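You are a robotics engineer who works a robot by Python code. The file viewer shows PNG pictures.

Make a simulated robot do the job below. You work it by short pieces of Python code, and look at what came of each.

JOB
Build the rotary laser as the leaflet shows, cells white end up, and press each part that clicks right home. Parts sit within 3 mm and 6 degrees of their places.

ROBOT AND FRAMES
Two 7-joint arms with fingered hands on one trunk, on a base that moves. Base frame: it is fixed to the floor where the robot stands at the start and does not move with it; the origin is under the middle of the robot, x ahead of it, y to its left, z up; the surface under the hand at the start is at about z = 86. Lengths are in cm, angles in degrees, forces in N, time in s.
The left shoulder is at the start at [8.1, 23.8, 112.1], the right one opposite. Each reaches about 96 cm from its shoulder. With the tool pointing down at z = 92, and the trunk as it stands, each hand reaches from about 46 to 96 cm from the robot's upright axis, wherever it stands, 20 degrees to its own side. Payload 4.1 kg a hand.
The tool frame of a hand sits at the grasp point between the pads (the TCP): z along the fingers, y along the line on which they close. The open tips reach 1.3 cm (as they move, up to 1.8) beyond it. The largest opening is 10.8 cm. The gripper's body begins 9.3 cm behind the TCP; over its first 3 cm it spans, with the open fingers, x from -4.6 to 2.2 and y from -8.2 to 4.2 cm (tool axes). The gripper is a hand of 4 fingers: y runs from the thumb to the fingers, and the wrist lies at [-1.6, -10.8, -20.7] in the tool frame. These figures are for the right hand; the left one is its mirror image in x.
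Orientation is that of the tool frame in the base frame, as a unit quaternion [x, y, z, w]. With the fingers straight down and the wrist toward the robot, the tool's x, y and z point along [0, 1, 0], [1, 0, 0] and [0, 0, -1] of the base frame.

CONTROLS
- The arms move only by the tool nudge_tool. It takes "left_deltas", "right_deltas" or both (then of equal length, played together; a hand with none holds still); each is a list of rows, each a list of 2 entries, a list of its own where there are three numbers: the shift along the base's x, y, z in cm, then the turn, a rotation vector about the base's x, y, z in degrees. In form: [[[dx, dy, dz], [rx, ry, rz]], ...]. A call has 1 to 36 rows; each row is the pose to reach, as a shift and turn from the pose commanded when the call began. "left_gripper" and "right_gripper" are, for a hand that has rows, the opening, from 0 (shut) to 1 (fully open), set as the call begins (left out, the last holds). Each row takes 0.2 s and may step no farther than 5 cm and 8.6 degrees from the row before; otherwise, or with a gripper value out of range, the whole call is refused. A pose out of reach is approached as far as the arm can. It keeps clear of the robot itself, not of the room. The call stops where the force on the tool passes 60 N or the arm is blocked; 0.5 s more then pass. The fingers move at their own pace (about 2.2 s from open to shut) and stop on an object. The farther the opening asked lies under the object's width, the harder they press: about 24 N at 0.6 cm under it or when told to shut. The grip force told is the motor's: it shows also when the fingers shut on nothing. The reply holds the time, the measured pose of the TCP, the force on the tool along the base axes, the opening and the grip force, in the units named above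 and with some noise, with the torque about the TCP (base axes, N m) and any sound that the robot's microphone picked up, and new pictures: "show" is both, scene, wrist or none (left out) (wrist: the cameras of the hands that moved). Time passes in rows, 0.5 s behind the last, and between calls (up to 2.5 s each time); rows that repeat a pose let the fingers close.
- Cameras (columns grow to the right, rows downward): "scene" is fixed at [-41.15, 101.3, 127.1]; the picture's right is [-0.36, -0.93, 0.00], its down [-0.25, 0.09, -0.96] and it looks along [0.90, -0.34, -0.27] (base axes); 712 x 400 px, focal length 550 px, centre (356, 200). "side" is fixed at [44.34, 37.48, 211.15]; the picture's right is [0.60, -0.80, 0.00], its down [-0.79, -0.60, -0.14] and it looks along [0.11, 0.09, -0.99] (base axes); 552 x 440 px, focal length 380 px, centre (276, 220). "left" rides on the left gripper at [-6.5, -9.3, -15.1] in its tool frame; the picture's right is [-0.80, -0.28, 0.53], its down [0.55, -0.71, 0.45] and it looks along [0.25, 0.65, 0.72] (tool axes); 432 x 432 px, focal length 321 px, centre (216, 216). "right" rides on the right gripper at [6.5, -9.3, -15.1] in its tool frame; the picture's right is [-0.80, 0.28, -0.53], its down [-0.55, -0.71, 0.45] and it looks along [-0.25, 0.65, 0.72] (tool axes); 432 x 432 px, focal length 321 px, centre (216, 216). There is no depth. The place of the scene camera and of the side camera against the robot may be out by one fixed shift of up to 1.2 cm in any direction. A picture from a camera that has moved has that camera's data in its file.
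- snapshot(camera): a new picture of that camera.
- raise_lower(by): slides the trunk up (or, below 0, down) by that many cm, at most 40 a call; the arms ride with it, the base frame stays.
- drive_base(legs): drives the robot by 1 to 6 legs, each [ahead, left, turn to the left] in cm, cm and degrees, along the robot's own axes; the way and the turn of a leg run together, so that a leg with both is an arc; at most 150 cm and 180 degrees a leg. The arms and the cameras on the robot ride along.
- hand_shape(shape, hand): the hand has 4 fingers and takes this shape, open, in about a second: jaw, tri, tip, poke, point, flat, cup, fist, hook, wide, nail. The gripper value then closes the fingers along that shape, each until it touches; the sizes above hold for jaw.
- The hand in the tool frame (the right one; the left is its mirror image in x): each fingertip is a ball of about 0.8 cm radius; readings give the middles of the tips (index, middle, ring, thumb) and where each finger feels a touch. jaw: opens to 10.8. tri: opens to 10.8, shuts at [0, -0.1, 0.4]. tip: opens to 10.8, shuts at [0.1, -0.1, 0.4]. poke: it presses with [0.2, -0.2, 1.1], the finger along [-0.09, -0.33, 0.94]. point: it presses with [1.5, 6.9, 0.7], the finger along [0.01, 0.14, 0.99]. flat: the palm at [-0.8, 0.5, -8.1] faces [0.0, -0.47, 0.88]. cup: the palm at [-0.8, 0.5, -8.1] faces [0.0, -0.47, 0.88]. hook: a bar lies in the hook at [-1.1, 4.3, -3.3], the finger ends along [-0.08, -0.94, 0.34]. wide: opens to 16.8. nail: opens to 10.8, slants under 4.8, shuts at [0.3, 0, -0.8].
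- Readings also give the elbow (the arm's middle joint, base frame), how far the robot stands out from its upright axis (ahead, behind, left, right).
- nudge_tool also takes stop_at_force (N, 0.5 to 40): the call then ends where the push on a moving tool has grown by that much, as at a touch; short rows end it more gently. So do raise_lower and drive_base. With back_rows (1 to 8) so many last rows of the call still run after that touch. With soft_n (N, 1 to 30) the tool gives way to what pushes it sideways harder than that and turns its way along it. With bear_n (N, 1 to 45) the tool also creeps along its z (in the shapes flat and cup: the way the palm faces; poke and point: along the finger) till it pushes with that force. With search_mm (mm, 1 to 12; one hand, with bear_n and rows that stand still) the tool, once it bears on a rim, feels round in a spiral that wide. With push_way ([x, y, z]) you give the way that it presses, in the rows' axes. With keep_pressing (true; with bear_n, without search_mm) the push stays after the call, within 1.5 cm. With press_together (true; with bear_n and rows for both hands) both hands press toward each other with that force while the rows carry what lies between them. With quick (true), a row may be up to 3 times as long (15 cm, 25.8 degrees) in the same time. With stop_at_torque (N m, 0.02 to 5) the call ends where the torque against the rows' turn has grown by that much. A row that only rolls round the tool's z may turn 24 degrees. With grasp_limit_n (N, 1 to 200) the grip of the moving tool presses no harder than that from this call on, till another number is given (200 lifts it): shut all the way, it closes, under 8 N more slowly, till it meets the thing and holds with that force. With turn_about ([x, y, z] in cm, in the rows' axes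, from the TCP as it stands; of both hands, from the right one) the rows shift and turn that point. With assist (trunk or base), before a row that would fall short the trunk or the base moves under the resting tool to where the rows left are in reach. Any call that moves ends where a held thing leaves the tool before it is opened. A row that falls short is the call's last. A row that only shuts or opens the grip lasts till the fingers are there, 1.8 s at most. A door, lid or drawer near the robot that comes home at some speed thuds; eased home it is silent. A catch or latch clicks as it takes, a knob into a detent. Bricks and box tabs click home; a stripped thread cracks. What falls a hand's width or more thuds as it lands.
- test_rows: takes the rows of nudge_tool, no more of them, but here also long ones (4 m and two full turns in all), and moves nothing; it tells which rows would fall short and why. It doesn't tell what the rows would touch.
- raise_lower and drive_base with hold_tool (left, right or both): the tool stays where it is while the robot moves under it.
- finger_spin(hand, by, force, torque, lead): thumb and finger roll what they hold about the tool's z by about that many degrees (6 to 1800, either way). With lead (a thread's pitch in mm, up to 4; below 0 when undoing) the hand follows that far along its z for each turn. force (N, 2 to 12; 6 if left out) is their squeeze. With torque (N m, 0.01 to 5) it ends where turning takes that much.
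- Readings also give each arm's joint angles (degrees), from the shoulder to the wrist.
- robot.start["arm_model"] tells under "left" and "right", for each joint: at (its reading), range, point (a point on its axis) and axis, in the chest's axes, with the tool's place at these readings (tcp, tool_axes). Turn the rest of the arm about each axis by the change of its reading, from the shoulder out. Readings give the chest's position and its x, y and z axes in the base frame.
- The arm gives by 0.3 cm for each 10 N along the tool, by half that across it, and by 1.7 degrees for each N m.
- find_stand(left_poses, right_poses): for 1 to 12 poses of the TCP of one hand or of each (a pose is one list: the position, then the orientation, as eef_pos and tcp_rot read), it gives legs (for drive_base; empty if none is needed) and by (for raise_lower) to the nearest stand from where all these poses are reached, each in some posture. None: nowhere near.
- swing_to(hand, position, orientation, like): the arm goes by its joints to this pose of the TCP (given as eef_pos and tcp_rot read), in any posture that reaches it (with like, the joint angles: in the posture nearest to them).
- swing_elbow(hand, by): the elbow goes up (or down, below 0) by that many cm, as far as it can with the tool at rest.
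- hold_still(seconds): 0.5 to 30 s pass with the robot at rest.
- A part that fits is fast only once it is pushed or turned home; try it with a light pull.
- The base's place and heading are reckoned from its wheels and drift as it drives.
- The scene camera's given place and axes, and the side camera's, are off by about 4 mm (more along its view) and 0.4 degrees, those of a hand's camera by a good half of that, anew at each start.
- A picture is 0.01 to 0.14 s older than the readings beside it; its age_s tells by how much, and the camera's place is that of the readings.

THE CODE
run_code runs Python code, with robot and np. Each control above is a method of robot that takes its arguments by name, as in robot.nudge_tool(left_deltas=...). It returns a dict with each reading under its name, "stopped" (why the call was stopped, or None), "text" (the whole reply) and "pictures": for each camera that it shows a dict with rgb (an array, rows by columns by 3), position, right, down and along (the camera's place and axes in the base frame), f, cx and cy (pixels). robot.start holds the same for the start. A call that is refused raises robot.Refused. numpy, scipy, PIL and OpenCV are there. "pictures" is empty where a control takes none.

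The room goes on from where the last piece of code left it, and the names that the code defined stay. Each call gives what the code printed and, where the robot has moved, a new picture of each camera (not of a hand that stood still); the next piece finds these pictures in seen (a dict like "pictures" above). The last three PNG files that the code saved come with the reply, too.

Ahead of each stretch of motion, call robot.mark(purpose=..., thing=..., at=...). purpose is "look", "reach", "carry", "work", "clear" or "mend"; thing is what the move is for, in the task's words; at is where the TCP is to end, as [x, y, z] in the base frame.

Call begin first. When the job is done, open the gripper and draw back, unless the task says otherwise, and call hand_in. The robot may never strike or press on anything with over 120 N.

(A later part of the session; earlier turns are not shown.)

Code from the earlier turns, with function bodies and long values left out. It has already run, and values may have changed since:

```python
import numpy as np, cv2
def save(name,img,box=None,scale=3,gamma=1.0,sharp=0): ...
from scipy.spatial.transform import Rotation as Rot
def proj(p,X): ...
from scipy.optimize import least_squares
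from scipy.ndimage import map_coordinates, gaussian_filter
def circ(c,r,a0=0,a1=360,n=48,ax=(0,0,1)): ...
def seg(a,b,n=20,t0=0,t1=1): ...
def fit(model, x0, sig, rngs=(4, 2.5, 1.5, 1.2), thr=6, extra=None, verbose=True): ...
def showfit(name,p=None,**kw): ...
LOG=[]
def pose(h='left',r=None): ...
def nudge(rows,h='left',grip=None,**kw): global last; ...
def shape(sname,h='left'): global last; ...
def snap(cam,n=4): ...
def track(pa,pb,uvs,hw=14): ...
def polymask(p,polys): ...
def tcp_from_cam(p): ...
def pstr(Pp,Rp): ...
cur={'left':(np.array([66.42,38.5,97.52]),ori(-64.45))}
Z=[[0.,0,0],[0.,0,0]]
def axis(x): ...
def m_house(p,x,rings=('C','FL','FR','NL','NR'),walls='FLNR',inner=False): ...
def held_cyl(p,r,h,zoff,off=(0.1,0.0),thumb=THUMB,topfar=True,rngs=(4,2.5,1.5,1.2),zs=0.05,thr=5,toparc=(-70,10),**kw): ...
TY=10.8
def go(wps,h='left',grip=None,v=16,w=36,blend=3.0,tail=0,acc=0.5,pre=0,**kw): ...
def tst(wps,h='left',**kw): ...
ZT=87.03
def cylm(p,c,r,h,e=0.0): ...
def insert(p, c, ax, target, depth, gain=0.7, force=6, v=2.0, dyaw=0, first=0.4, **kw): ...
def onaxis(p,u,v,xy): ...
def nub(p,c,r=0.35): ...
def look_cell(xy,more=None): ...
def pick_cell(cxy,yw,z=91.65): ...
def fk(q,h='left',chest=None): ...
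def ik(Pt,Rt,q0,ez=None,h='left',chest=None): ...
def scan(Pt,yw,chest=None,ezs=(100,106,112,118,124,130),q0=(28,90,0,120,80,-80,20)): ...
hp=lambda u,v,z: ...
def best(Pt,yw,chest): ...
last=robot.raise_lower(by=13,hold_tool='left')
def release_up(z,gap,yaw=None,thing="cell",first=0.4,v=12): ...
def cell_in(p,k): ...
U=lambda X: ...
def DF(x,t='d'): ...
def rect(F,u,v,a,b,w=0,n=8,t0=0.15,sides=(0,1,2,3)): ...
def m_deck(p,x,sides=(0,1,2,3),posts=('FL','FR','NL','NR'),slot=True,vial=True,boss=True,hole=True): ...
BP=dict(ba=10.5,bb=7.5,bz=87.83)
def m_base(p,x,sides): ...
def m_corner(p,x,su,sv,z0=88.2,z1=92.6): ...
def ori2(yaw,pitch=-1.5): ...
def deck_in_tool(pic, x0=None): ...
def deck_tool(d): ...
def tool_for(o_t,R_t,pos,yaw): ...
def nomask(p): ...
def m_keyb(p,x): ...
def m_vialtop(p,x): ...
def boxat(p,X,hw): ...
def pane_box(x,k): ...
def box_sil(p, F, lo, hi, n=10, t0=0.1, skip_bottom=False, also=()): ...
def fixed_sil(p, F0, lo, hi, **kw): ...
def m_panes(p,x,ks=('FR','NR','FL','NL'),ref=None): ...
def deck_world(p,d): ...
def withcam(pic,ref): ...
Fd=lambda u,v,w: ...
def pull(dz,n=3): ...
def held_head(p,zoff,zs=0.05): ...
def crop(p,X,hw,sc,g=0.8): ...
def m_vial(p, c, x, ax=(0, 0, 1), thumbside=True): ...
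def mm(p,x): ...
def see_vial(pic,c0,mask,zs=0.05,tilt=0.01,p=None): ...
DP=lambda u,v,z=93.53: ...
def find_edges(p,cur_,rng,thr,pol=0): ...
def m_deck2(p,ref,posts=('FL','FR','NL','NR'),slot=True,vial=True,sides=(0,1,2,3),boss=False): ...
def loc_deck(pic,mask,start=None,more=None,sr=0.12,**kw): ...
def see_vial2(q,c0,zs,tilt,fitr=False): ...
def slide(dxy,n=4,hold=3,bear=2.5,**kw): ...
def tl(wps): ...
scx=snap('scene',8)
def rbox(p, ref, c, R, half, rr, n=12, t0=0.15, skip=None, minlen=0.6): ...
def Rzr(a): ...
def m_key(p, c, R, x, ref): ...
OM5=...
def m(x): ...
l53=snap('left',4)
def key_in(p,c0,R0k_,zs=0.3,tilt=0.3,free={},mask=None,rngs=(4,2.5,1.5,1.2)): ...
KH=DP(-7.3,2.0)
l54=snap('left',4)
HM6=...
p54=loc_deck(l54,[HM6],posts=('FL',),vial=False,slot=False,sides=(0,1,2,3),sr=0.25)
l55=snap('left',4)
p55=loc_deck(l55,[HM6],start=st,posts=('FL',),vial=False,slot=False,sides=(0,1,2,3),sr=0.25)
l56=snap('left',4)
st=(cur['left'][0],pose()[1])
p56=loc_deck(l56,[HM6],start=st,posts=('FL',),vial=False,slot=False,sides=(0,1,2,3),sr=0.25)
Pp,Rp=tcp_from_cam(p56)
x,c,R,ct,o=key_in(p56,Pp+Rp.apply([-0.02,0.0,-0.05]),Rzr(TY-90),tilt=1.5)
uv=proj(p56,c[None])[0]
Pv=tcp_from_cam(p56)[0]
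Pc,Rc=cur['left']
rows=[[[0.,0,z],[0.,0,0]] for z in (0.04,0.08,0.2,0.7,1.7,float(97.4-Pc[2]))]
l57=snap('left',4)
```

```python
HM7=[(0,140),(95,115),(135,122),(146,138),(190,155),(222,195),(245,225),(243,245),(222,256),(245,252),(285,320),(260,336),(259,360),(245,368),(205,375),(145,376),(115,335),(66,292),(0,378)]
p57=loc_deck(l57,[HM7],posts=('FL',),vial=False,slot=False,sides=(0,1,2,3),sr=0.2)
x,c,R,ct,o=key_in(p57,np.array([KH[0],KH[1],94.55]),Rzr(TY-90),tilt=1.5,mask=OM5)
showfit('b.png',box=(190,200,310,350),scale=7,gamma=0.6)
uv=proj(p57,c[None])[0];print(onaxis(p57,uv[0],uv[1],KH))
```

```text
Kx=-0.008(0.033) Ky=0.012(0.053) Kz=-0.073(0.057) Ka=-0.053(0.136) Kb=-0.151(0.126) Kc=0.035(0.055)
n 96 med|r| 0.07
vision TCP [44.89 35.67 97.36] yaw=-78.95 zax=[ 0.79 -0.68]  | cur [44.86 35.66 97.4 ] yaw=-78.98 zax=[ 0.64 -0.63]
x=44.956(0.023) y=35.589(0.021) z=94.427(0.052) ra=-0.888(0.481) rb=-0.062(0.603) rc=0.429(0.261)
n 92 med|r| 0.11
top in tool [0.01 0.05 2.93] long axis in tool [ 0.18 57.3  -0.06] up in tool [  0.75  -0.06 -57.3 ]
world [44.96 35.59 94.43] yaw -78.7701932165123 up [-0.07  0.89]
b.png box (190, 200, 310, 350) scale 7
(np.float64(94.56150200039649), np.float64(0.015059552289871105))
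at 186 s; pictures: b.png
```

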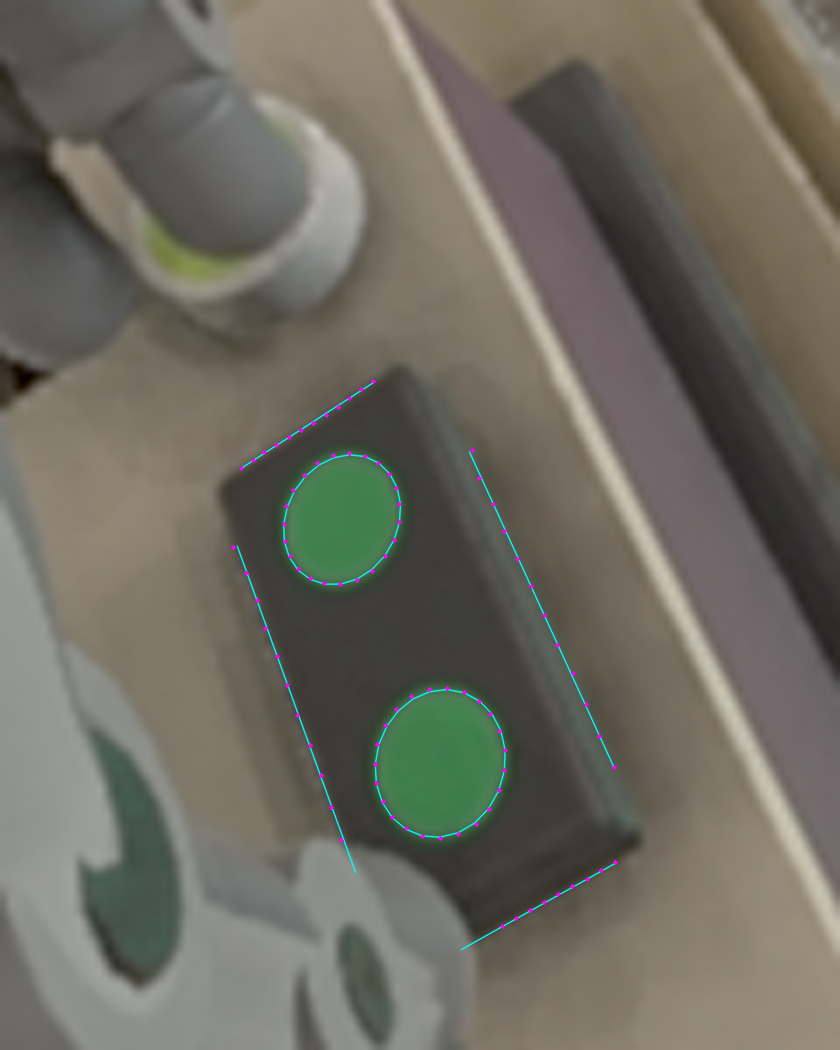

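```python
cur['left']=(tcp_from_cam(p57)[0],cur['left'][1])
robot.mark(purpose="work",thing="keypad",at=[44.9,35.6,95.6])
shape('poke')
print(last['text'][:900])
l58=snap('left',2);save('a.png',l58['rgb'],scale=2.5,gamma=0.8)
```

```text
t=187.9 stop=None pos=[45.   35.47 97.44] yaw=-79.09 z_axis=[ 0.52 -0.64] F=[0.3, -0.1, 0.2] T=[-0.03, -0.01, 0.03] gap=0.01 grip=0.0
[[-0.27, 0.27, 0.27], [0.96, -0.36, -4.9], [2.64, -0.76, -5.6], [-0.66, -0.21, -4.26]]
t: 187.9
left_eef_pos: [45.0, 35.47, 97.44]
left_tcp_rot: [0.995, 0.095, 0.004, 0.006]
left_force: [0.3, -0.1, 0.2]
left_torque: [-0.03, -0.01, 0.03]
left_finger_gap: 0.01
left_grip_force: 0.0
left_shape: poke
left_fingertips: [[-0.27, 0.27, 0.27], [0.96, -0.36, -4.9], [2.64, -0.76, -5.6], [-0.66, -0.21, -4.26]]
left_joint angles: [1.5, 56.6, -3.6, 122.3, 87.8, -79.6, -47.8]
left_elbow: [10.99, 55.64, 113.69]
right_eef_pos: [64.13, -2.38, 141.91]
right_tcp_rot: [0.707, 0.707, -0.002, 0.0]
right_force: [0.3, -0.1, -0.6]
right_torque: [-0.01, 0.01, -0.02]
right_finger_gap: 10.78
right_grip_force: 0.0
right_shape: jaw
right_fingertips: [[0.9, 6.03, 0.38], [-0.98, 6.22, 0.42], [-2.72, 6.24, -0.01], [-0.68, -6.07, 0.23]]
right_joint angles: [102.7, 42.6, -54.1, 82.1, -107.8, 98.9, -122.5]
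right_elbow: [43.56, -33.74, 150.73]
trunk travel left (down, up): [-85.4, 8.6]
robot x, y, heading: [-0.
at 188 s; pictures: scene, left, side, a.png
```

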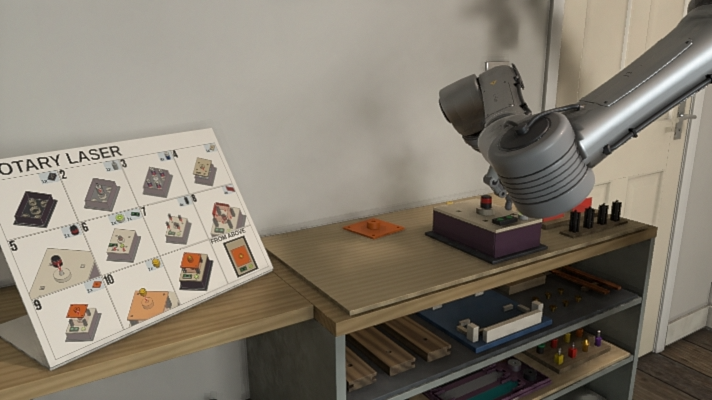

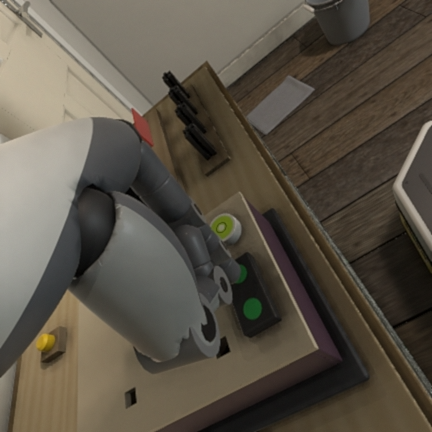

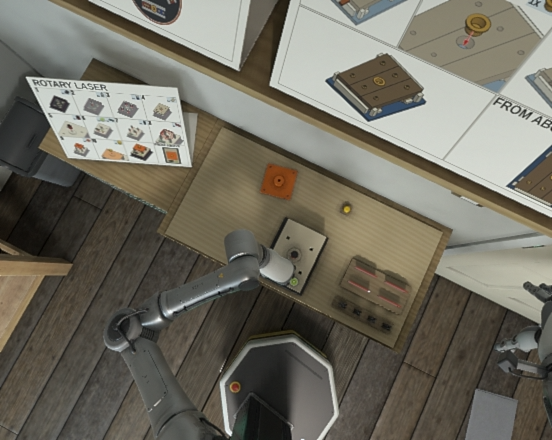

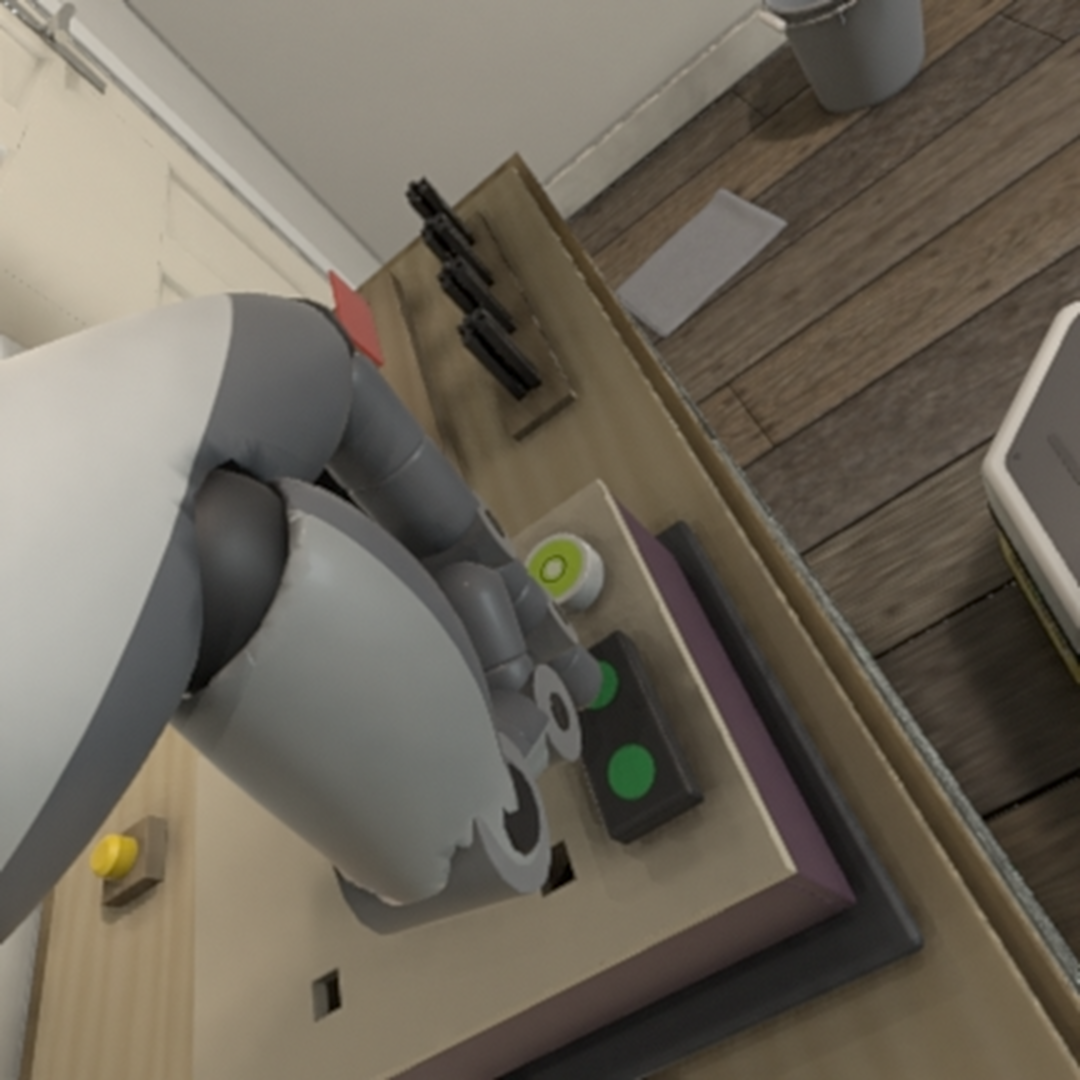

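```python
Rc=cur['left'][1];off=Rc.apply([-0.25,0.15,0])
T=np.array([KH[0]-off[0],KH[1]-off[1],95.75])
r=go([(T+[0,0,0.7],None),(T,None)],v=5,blend=0.4,acc=0.3,stop_at_force=4)
z0=pose()[0][2]
r=nudge([Z]*7,bear_n=18,push_way=[0,0,-1])
print(z0-pose()[0][2],[ (k,r[k]) for k in r if 'sound' in k or 'heard' in k])
l59=snap('left',3)
```

```text
t=189.1 stop=None pos=[45.18 35.85 95.83] yaw=-79.09 z_axis=[ 0.52 -0.64] F=[0.2, -0.9, -0.7] T=[0.02, 0.03, 0.0] gap=0.01 grip=0.1
   | left joints allow a turn about the tool's z of: [170.0, -170.0]
t=191.0 stop=None pos=[45.2  35.48 95.43] yaw=-78.98 z_axis=[ 0.78 -0.96] F=[-0.2, -2.0, 17.9] T=[-0.07, 0.13, 0.01] gap=0.01 grip=0.1
   | left_mean force: [0.12, -1.79, 15.85]
   | left_touch: [[-0.6, -0.01, 1.09], -, -, -]
   | left joints allow a turn about the tool's z of: [170.0, -170.0]
   | heard: snap, pop
0.3999999999999915 [('heard', 'snap, pop')]
at 191 s; pictures: scene, left, side
```

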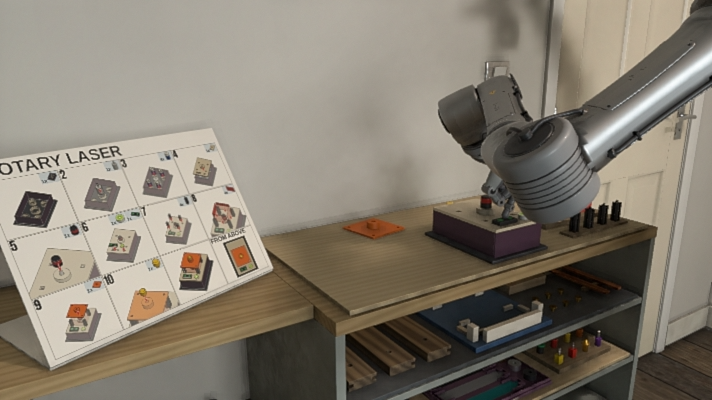

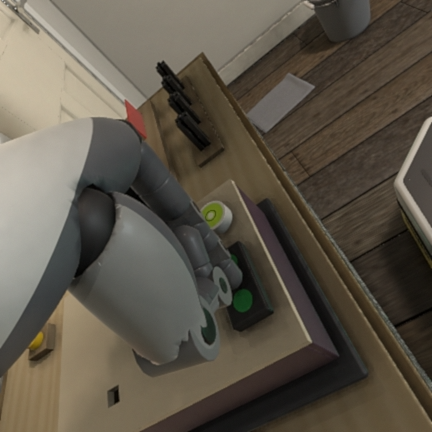

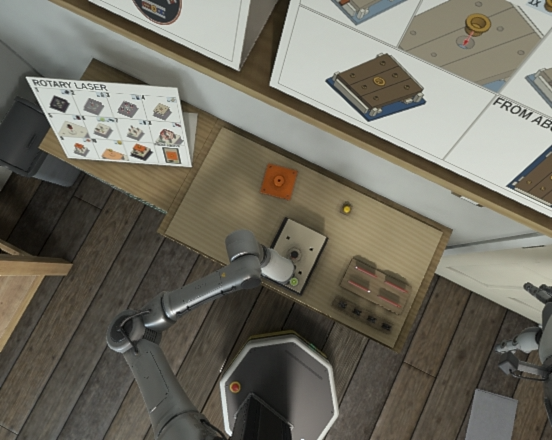

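```python
for q in LOG:
    if q.get('heard'): print(q['t'],q['heard'],q['left_force'],q['left_eef_pos'])
print(last['text'])
save('a.png',l59['rgb'],scale=2.5,gamma=0.8)
sc11=snap('scene',6);save('b.png',sc11['rgb'],box=(415,180,560,275),scale=8,gamma=0.7)
save('c.png',scx['rgb'],box=(415,180,560,275),scale=8,gamma=0.7)
```

```text
119.6 snap [1.4, 0.3, 23.7] [52.54, 34.9, 94.72]
142.4 snap [-1.9, 0.9, 15.4] [52.52, 34.96, 96.24]
191.0 snap, pop [-0.2, -2.0, 17.9] [45.2, 35.48, 95.43]
t: 191.0
left_eef_pos: [45.2, 35.48, 95.43]
left_tcp_rot: [0.995, 0.096, 0.006, 0.009]
left_force: [-0.2, -2.0, 17.9]
left_mean force: [0.12, -1.79, 15.85]
left_torque: [-0.07, 0.13, 0.01]
left_finger_gap: 0.01
left_grip_force: 0.1
left_shape: poke
left_fingertips: [[-0.23, -0.15, 0.13], [0.95, -0.42, -5.08], [2.7, -0.76, -5.98], [-0.57, -0.26, -4.45]]
left_touch: [[-0.6, -0.01, 1.09], -, -, -]
left_joint angles: [1.5, 55.4, -5.2, 120.0, 86.4, -78.5, -50.1]
left_elbow: [10.83, 55.24, 112.71]
right_eef_pos: [63.99, -2.61, 141.87]
right_tcp_rot: [0.707, 0.707, -0.001, -0.001]
right_force: [-0.1, 0.6, -1.5]
right_mean force: [-0.22, -0.05, -0.07]
right_torque: [-0.01, 0.03, -0.01]
right_finger_gap: 10.78
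right_grip_force: 0.1
right_shape: jaw
right_fingertips: [[0.9, 6.03, 0.38], [-0.98, 6.22, 0.42], [-2.72, 6.24, -0.01], [-0.68, -6.07, 0.23]]
right_joint angles: [102.7, 42.5, -54.2, 81.9, -107.9, 98.8, -122.6]
right_elbow: [43.64, -33.58, 150.69]
left joints allow a turn about the tool's z of: [170.0, -170.0]
trunk travel left (down, up): [-85.4, 8.6]
robot x, y, heading: [-0.08, -0.04, -0.0]
stands out: [72.2, 28.9, 63.7, 41.7]
chest position: [0.29, 0.01, 134.74]
chest axes: [[1.0, 0.0, -0.0022], [0.0, 1.0, 0.0001], [0.0022, -0.0001, 1.0]]
heard: snap, pop
at 191 s; pictures: a.png, b.png, c.png
```

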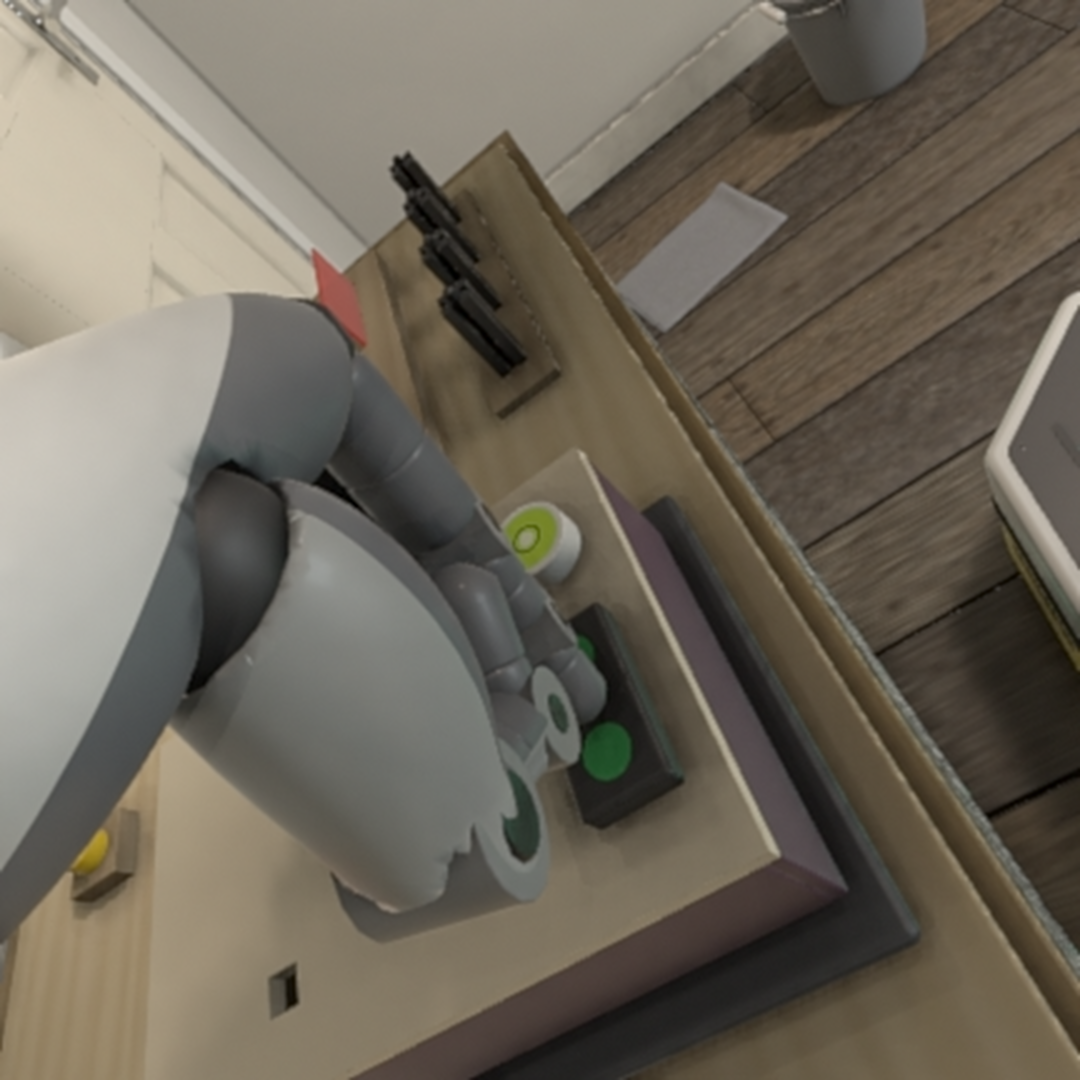

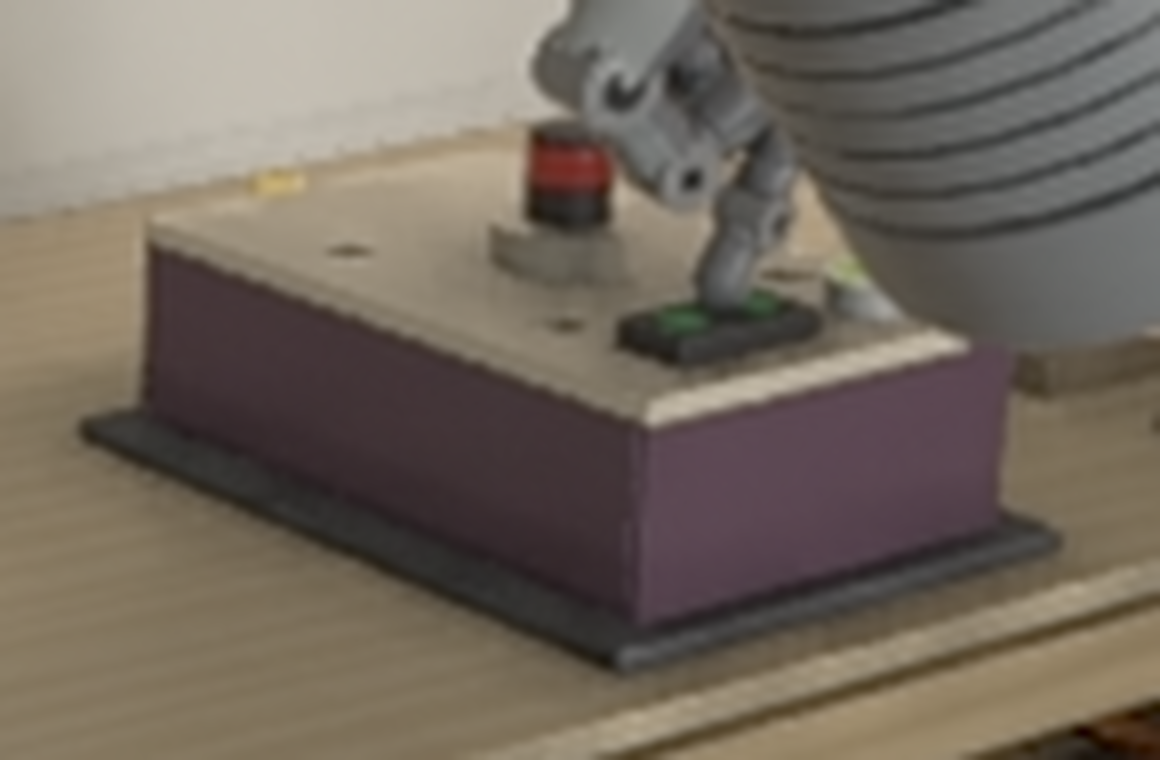

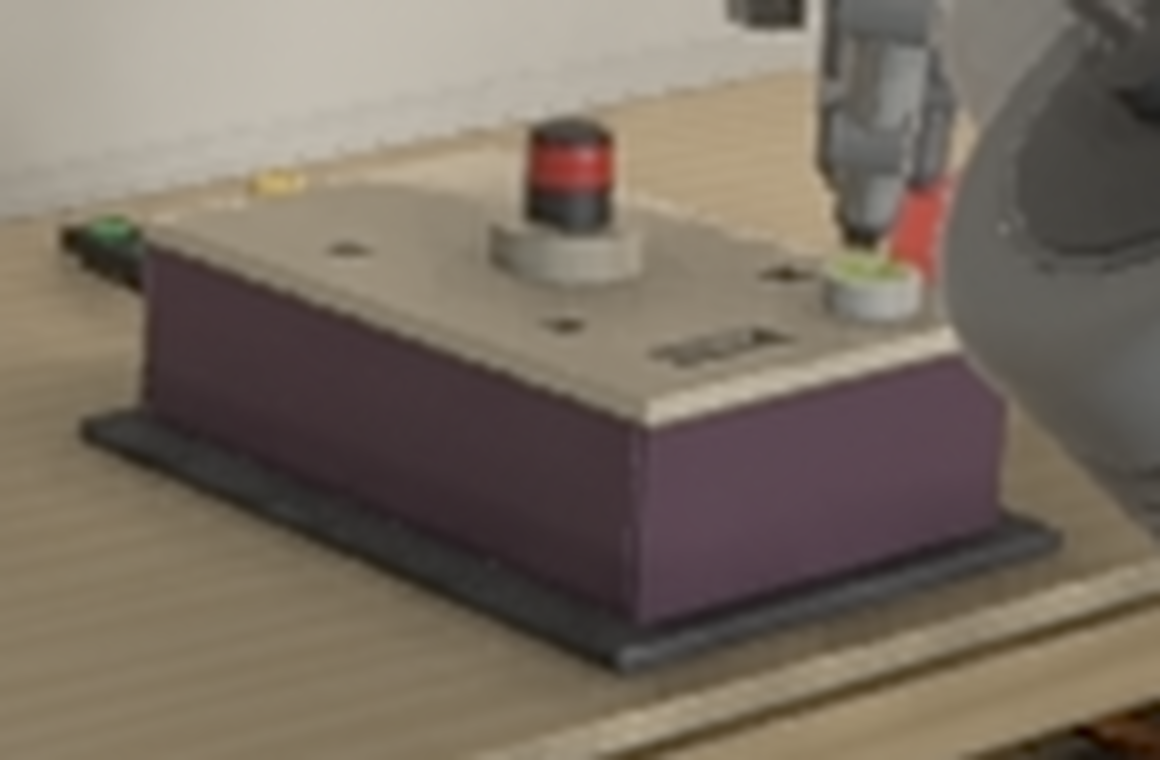

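```python
def shiftof(pa,pb,box,mask=None):
    x0,y0,x1,y1=box
    A=gaussian_filter(pa['rgb'].astype(float),(0.6,0.6,0));B=gaussian_filter(pb['rgb'].astype(float),(0.6,0.6,0))
    yy,xx=np.mgrid[y0:y1,x0:x1]
    def f(v):
        out=[]
        for ch in range(3):
            b=map_coordinates(B[y0-6:y1+6,x0-6:x1+6,ch],[yy-y0+6+v[1],xx-x0+6+v[0]],order=3)
            out.append((b*v[2]+v[3]-A[y0:y1,x0:x1,ch]).ravel())
        return np.concatenate(out)
    so=least_squares(f,[0,0,1,0],loss='soft_l1',f_scale=3);return np.round(so.x[:2],2)
BX={'head':(479,196,488,210),'deck left far':(436,209,452,221),'deck left mid':(455,215,475,229),'deck left near':(476,223,494,236),'deck near':(497,225,520,237),'hole FL':(453,207,464,215),'base':(424,229,440,240),'base near':(486,256,502,266),'roof':(343,215,405,240),'vial':(517,211,522,221)}
for k,b in BX.items(): print(k,shiftof(scx,sc11,b))
HM8=[(0,140),(95,115),(135,122),(146,138),(165,165),(200,200),(235,205),(245,240),(277,310),(240,335),(222,330),(220,360),(150,380),(115,335),(66,292),(0,378)]
st=(np.array([45.1,35.7,95.35]),pose()[1])
p59=loc_deck(l59,[HM8],start=st,posts=('FL',),vial=False,slot=False,sides=(0,1,2,3),sr=0.25)
PM=[(0,140),(95,115),(135,122),(146,138),(165,165),(200,200),(232,250),(245,270),(243,287),(234,292),(232,304),(222,312),(220,360),(150,380),(115,335),(66,292),(0,378)]
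x,c,R,ct,o=key_in(p59,np.array([KH[0],KH[1],94.4]),Rzr(TY-90),tilt=1.5,mask=PM)
showfit('b.png',box=(190,200,310,350),scale=7,gamma=0.6)
uv=proj(p59,c[None])[0];print(onaxis(p59,uv[0],uv[1],KH))
```

```text
head [0.32 0.28]
deck left far [0.18 0.05]
deck left mid [0.1  0.09]
deck left near [-3.46 -1.15]
deck near [-0.96  0.47]
hole FL [0.21 0.21]
base [-0.01 -0.03]
base near [-0.06  0.03]
roof [0.08 0.06]
vial [0.7  0.44]
Kx=0.029(0.020) Ky=-0.001(0.034) Kz=0.173(0.040) Ka=-0.120(0.097) Kb=-0.054(0.079) Kc=-0.044(0.052)
n 98 med|r| 0.07
vision TCP [45.14 35.66 95.55] yaw=-79.03 zax=[ 0.84 -1.08]  | cur [45.1  35.7  95.35] yaw=-78.98 zax=[ 0.78 -0.96]
x=44.993(0.038) y=35.630(0.034) z=94.372(0.084) ra=-0.701(0.833) rb=-1.568(0.880) rc=3.430(0.483)
n 44 med|r| 0.28
top in tool [-0.16 -0.02  1.17] long axis in tool [ 3.24 57.21  0.23] up in tool [ -0.82   0.28 -57.29]
world [44.99 35.63 94.37] yaw -75.78235332908258 up [-1.59  0.65]
b.png box (190, 200, 310, 350) scale 7
(np.float64(94.48828484640677), np.float64(0.07265785164767385))
at 191 s; pictures: b.png
```

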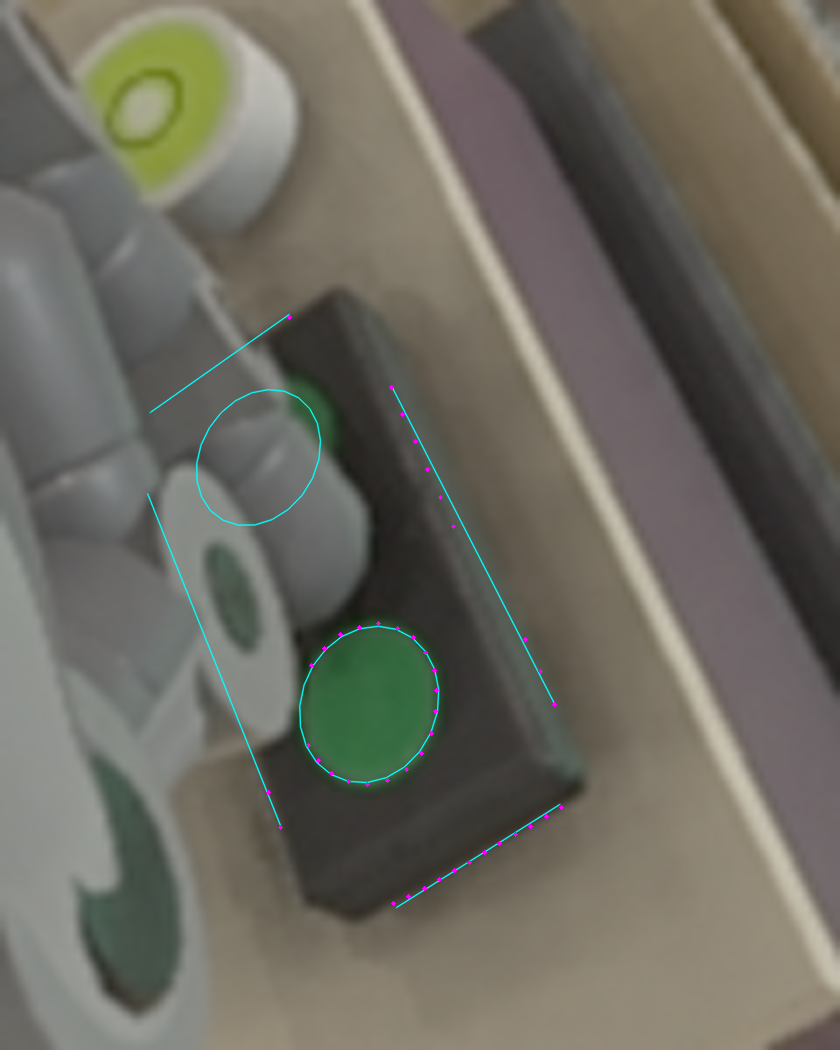

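```python
Pv=tcp_from_cam(p59)[0]
cur['left']=(np.array([45.1,35.72,95.55-0.62]),cur['left'][1])
Rc=cur['left'][1]
robot.mark(purpose="reach",thing="vial",at=[46.1,30.4,95.6])
r=go([((45.1,35.72,96.2),None),((45.5,33.6,97.3),None)],v=6,blend=0.5,acc=0.4)
l60=snap('left',6);sc12=snap('scene',10)
save('a.png',l60['rgb'],scale=2.5,gamma=0.8)
for k,b in BX.items(): print(k,shiftof(scx,sc12,b),shiftof(sc11,sc12,b))
save('b.png',sc12['rgb'],box=(415,180,560,275),scale=8,gamma=0.7)
```

```text
t=192.7 stop=None pos=[45.53 33.71 97.13] yaw=-79.22 z_axis=[ 0.53 -0.76] F=[0.5, 0.3, 0.7] T=[-0.01, -0.04, 0.01] gap=0.01 grip=0.0
   | left joints allow a turn about the tool's z of: [180.0, -160.0]
head [0.09 0.04] [-0.21 -0.21]
deck left far [0.07 0.06] [-0.07  0.02]
deck left mid [-0.06  0.02] [-0.17 -0.08]
deck left near [-3.4  -1.13] [0.18 0.02]
deck near [-0.9   0.38] [-0.04 -0.06]
hole FL [-0.02  0.03] [-0.22 -0.19]
base [-0.02  0.02] [-0.01  0.04]
base near [ 0.02 -0.  ] [ 0.09 -0.03]
roof [ 0.12 -0.06] [ 0.01 -0.14]
vial [-3.18  3.16] [-3.76  2.59]
at 193 s; pictures: scene, left, side, a.png, b.png
```

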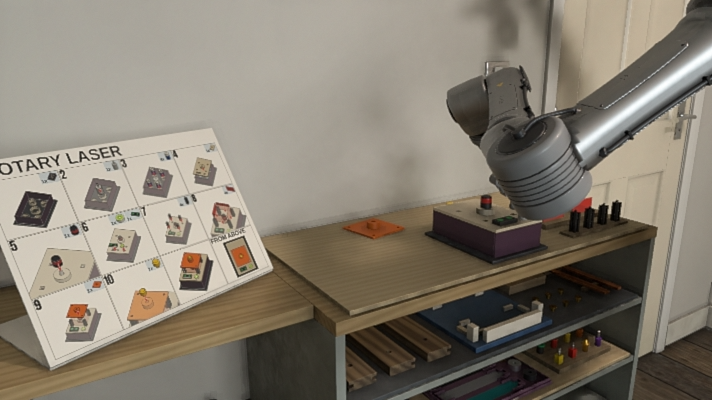

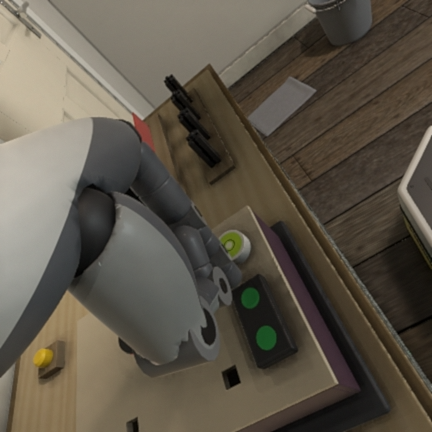

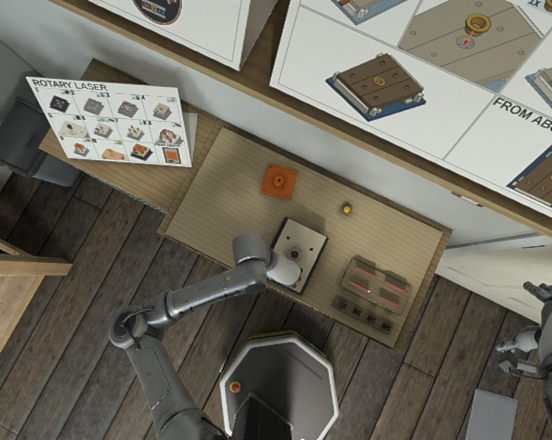

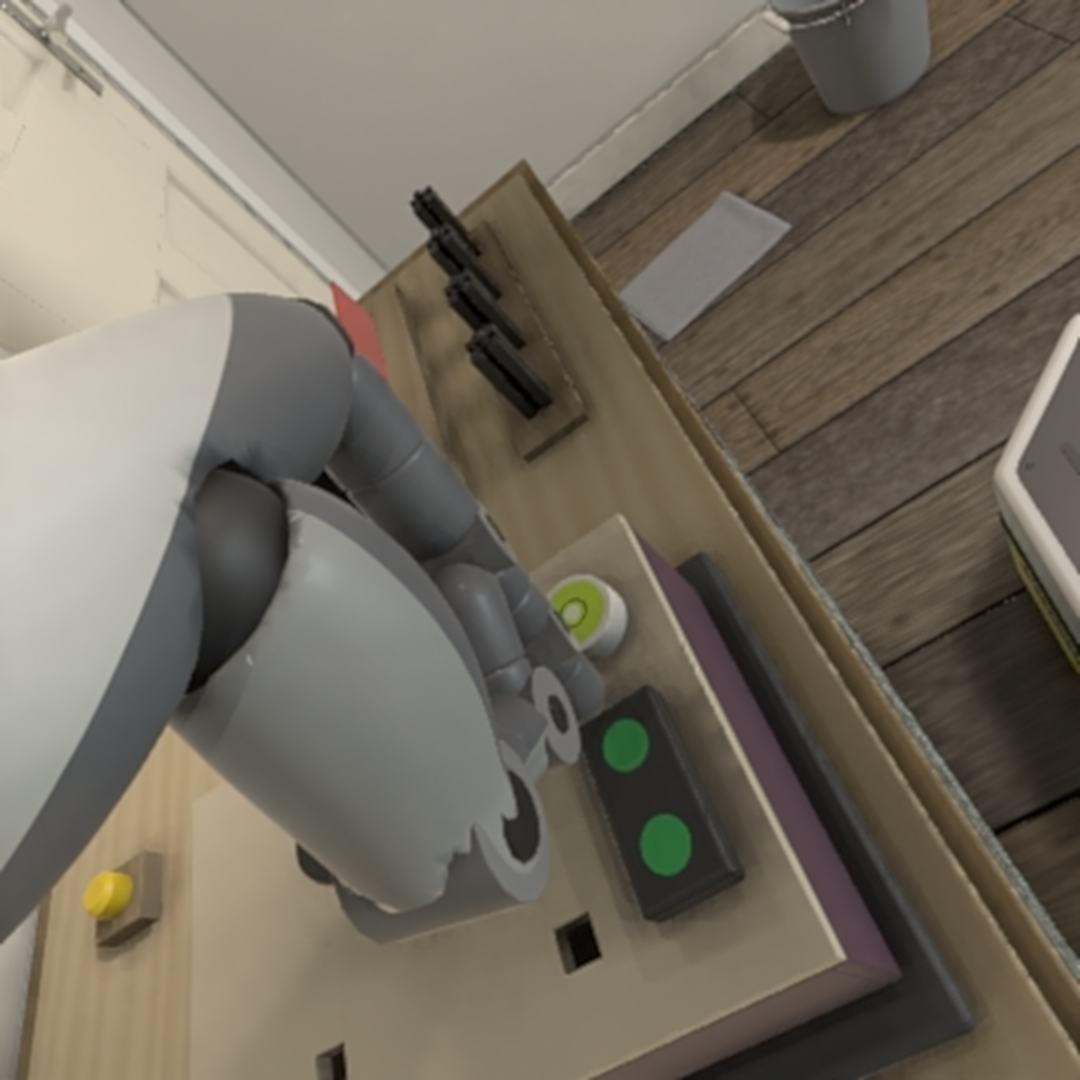

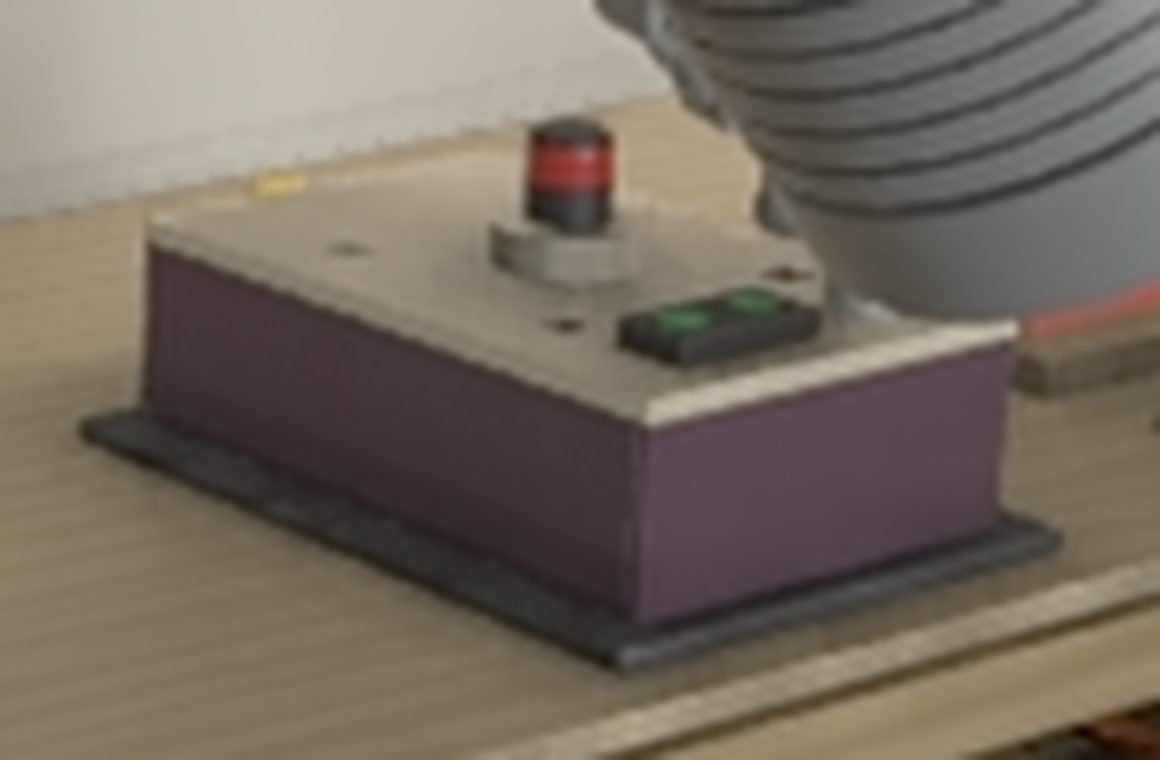

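```python
HM9=[(0,140),(95,115),(135,122),(146,138),(165,165),(200,200),(215,230),(250,228),(253,262),(265,272),(300,350),(260,371),(235,305),(222,312),(220,360),(150,380),(115,350),(66,292),(0,378)]
st=(np.array([45.45,33.75,97.1]),pose()[1])
p60=loc_deck(l60,[HM9],start=st,posts=('FL','NL'),vial=False,slot=False,sides=(0,1,2,3),sr=0.25)
p58=loc_deck(l58,[HM8,HM7],start=tcp_from_cam(p57),posts=('FL',),vial=False,slot=False,sides=(0,1,2,3),sr=0.2)
def btn(p,mask,c0,both=(1,-1)):
    q=dict(p);polymask(q,[mask]);out=[]
    for s_ in both:
        cc=c0+Rzr(TY-90).apply([s_*1.3,0,0])
        x=fit(lambda x:[(q,circ([x['x'],x['y'],cc[2]],x['r'],n=28))],dict(x=cc[0],y=cc[1],r=0.64),dict(x=.3,y=.3,r=.05),rngs=(4,2.5,1.5,1.2),thr=6,verbose=False)
        uv=proj(q,np.array([[x['x'],x['y'],cc[2]]]))[0]
        d=Rzr(-TY).apply(np.array([x['x'],x['y'],0])-[cc[0],cc[1],0])
        print('  btn',s_,'du,dv at z0',np.round(d[:2],3),'r',round(x['r'],3),'onaxis',np.round(onaxis(q,uv[0],uv[1],cc),3))
c0=np.array([KH[0],KH[1],94.45])
for nm,mk,b in(('p57',OM5,(1,-1)),('p58',PM,(-1,)),('p59',PM,(-1,)),('p60',PM,(1,-1))):
    print(nm);btn(globals()[nm],mk,c0,b)
for k,b in {'kL':(491,217,501,227),'kR':(505,214,519,224),'kall':(491,214,519,227)}.items(): print(k,shiftof(sc11,sc12,b))
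print(seen['scene']['rgb'].shape)
```

```text
Kx=-0.091(0.019) Ky=0.107(0.041) Kz=0.036(0.038) Ka=-0.140(0.110) Kb=-0.083(0.078) Kc=0.125(0.064)
n 96 med|r| 0.06
vision TCP [45.4  33.84 97.17] yaw=-79.10 zax=[ 0.62 -0.89]  | cur [45.45 33.75 97.1 ] yaw=-79.22 zax=[ 0.53 -0.76]
Kx=-0.012(0.032) Ky=0.028(0.052) Kz=-0.043(0.055) Ka=-0.048(0.131) Kb=-0.029(0.123) Kc=-0.006(0.055)
n 96 med|r| 0.08
vision TCP [44.89 35.68 97.32] yaw=-78.95 zax=[ 0.82 -0.73]  | cur [44.89 35.67 97.36] yaw=-78.95 zax=[ 0.79 -0.68]
p57
  btn 1 du,dv at z0 [ 0.07 -0.06] r 0.634 onaxis [94.57  0.04]
  btn -1 du,dv at z0 [ 0.04 -0.07] r 0.636 onaxis [94.59  0.01]
p58
  btn -1 du,dv at z0 [ 0.04 -0.07] r 0.632 onaxis [94.59  0.01]
p59
  btn -1 du,dv at z0 [-0.   -0.01] r 0.637 onaxis [94.47  0.01]
p60
  btn 1 du,dv at z0 [0.02 0.02] r 0.631 onaxis [94.44  0.03]
  btn -1 du,dv at z0 [-0.01 -0.01] r 0.634 onaxis [94.45  0.01]
kL [0.05 0.1 ]
kR [0.   0.08]
kall [0.09 0.11]
(400, 712, 3)
at 193 s; pictures: none, as the robot has not moved
```

```python
print(BP)
def basefit(p,mask,show=None):
    q=dict(p);polymask(q,mask)
    def m(x):
        F=lambda u,v,w=0:DP(u,v,ZT+w)
        return [(q,seg(F(-x['a'],-6,0.0),F(-x['a'],6.5,0.0),30)),(q,seg(F(-9.5,x['b'],0),F(-3,x['b'],0),20))]
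    x=fit(m,dict(a=10.7,b=7.7),dict(a=.5,b=.5),rngs=(6,4,2,1.3),thr=5)
    if show: showfit(show,box=(220,180,400,432),scale=4.5,gamma=0.7)
for nm,s in(('p54',None),('p55',None),('p56',None),('p57','a.png'),('p58',None),('p59','b.png'),('p60','c.png')):
    print(nm,end=' ');basefit(globals()[nm],[HM8],s)
```

```text
{'ba': 10.3, 'bb': 7.93, 'bz': 87.6}
p54 a=10.466(0.006) b=7.941(0.006)
n 49 med|r| 0.11
p55 a=10.911(0.008) b=7.934(0.005)
n 47 med|r| 0.17
p56 a=10.928(0.008) b=7.928(0.006)
n 47 med|r| 0.19
p57 a=10.459(0.007) b=7.937(0.005)
n 46 med|r| 0.06
a.png box (220, 180, 400, 432) scale 4.5
p58 a=10.893(0.009) b=7.931(0.006)
n 48 med|r| 0.13
p59 a=10.483(0.006) b=7.920(0.006)
n 44 med|r| 0.08
b.png box (220, 180, 400, 432) scale 4.5
p60 a=10.915(0.009) b=7.961(0.010)
n 36 med|r| 0.4
c.png box (220, 180, 400, 432) scale 4.5
at 193 s; pictures: a.png, b.png, c.png
```

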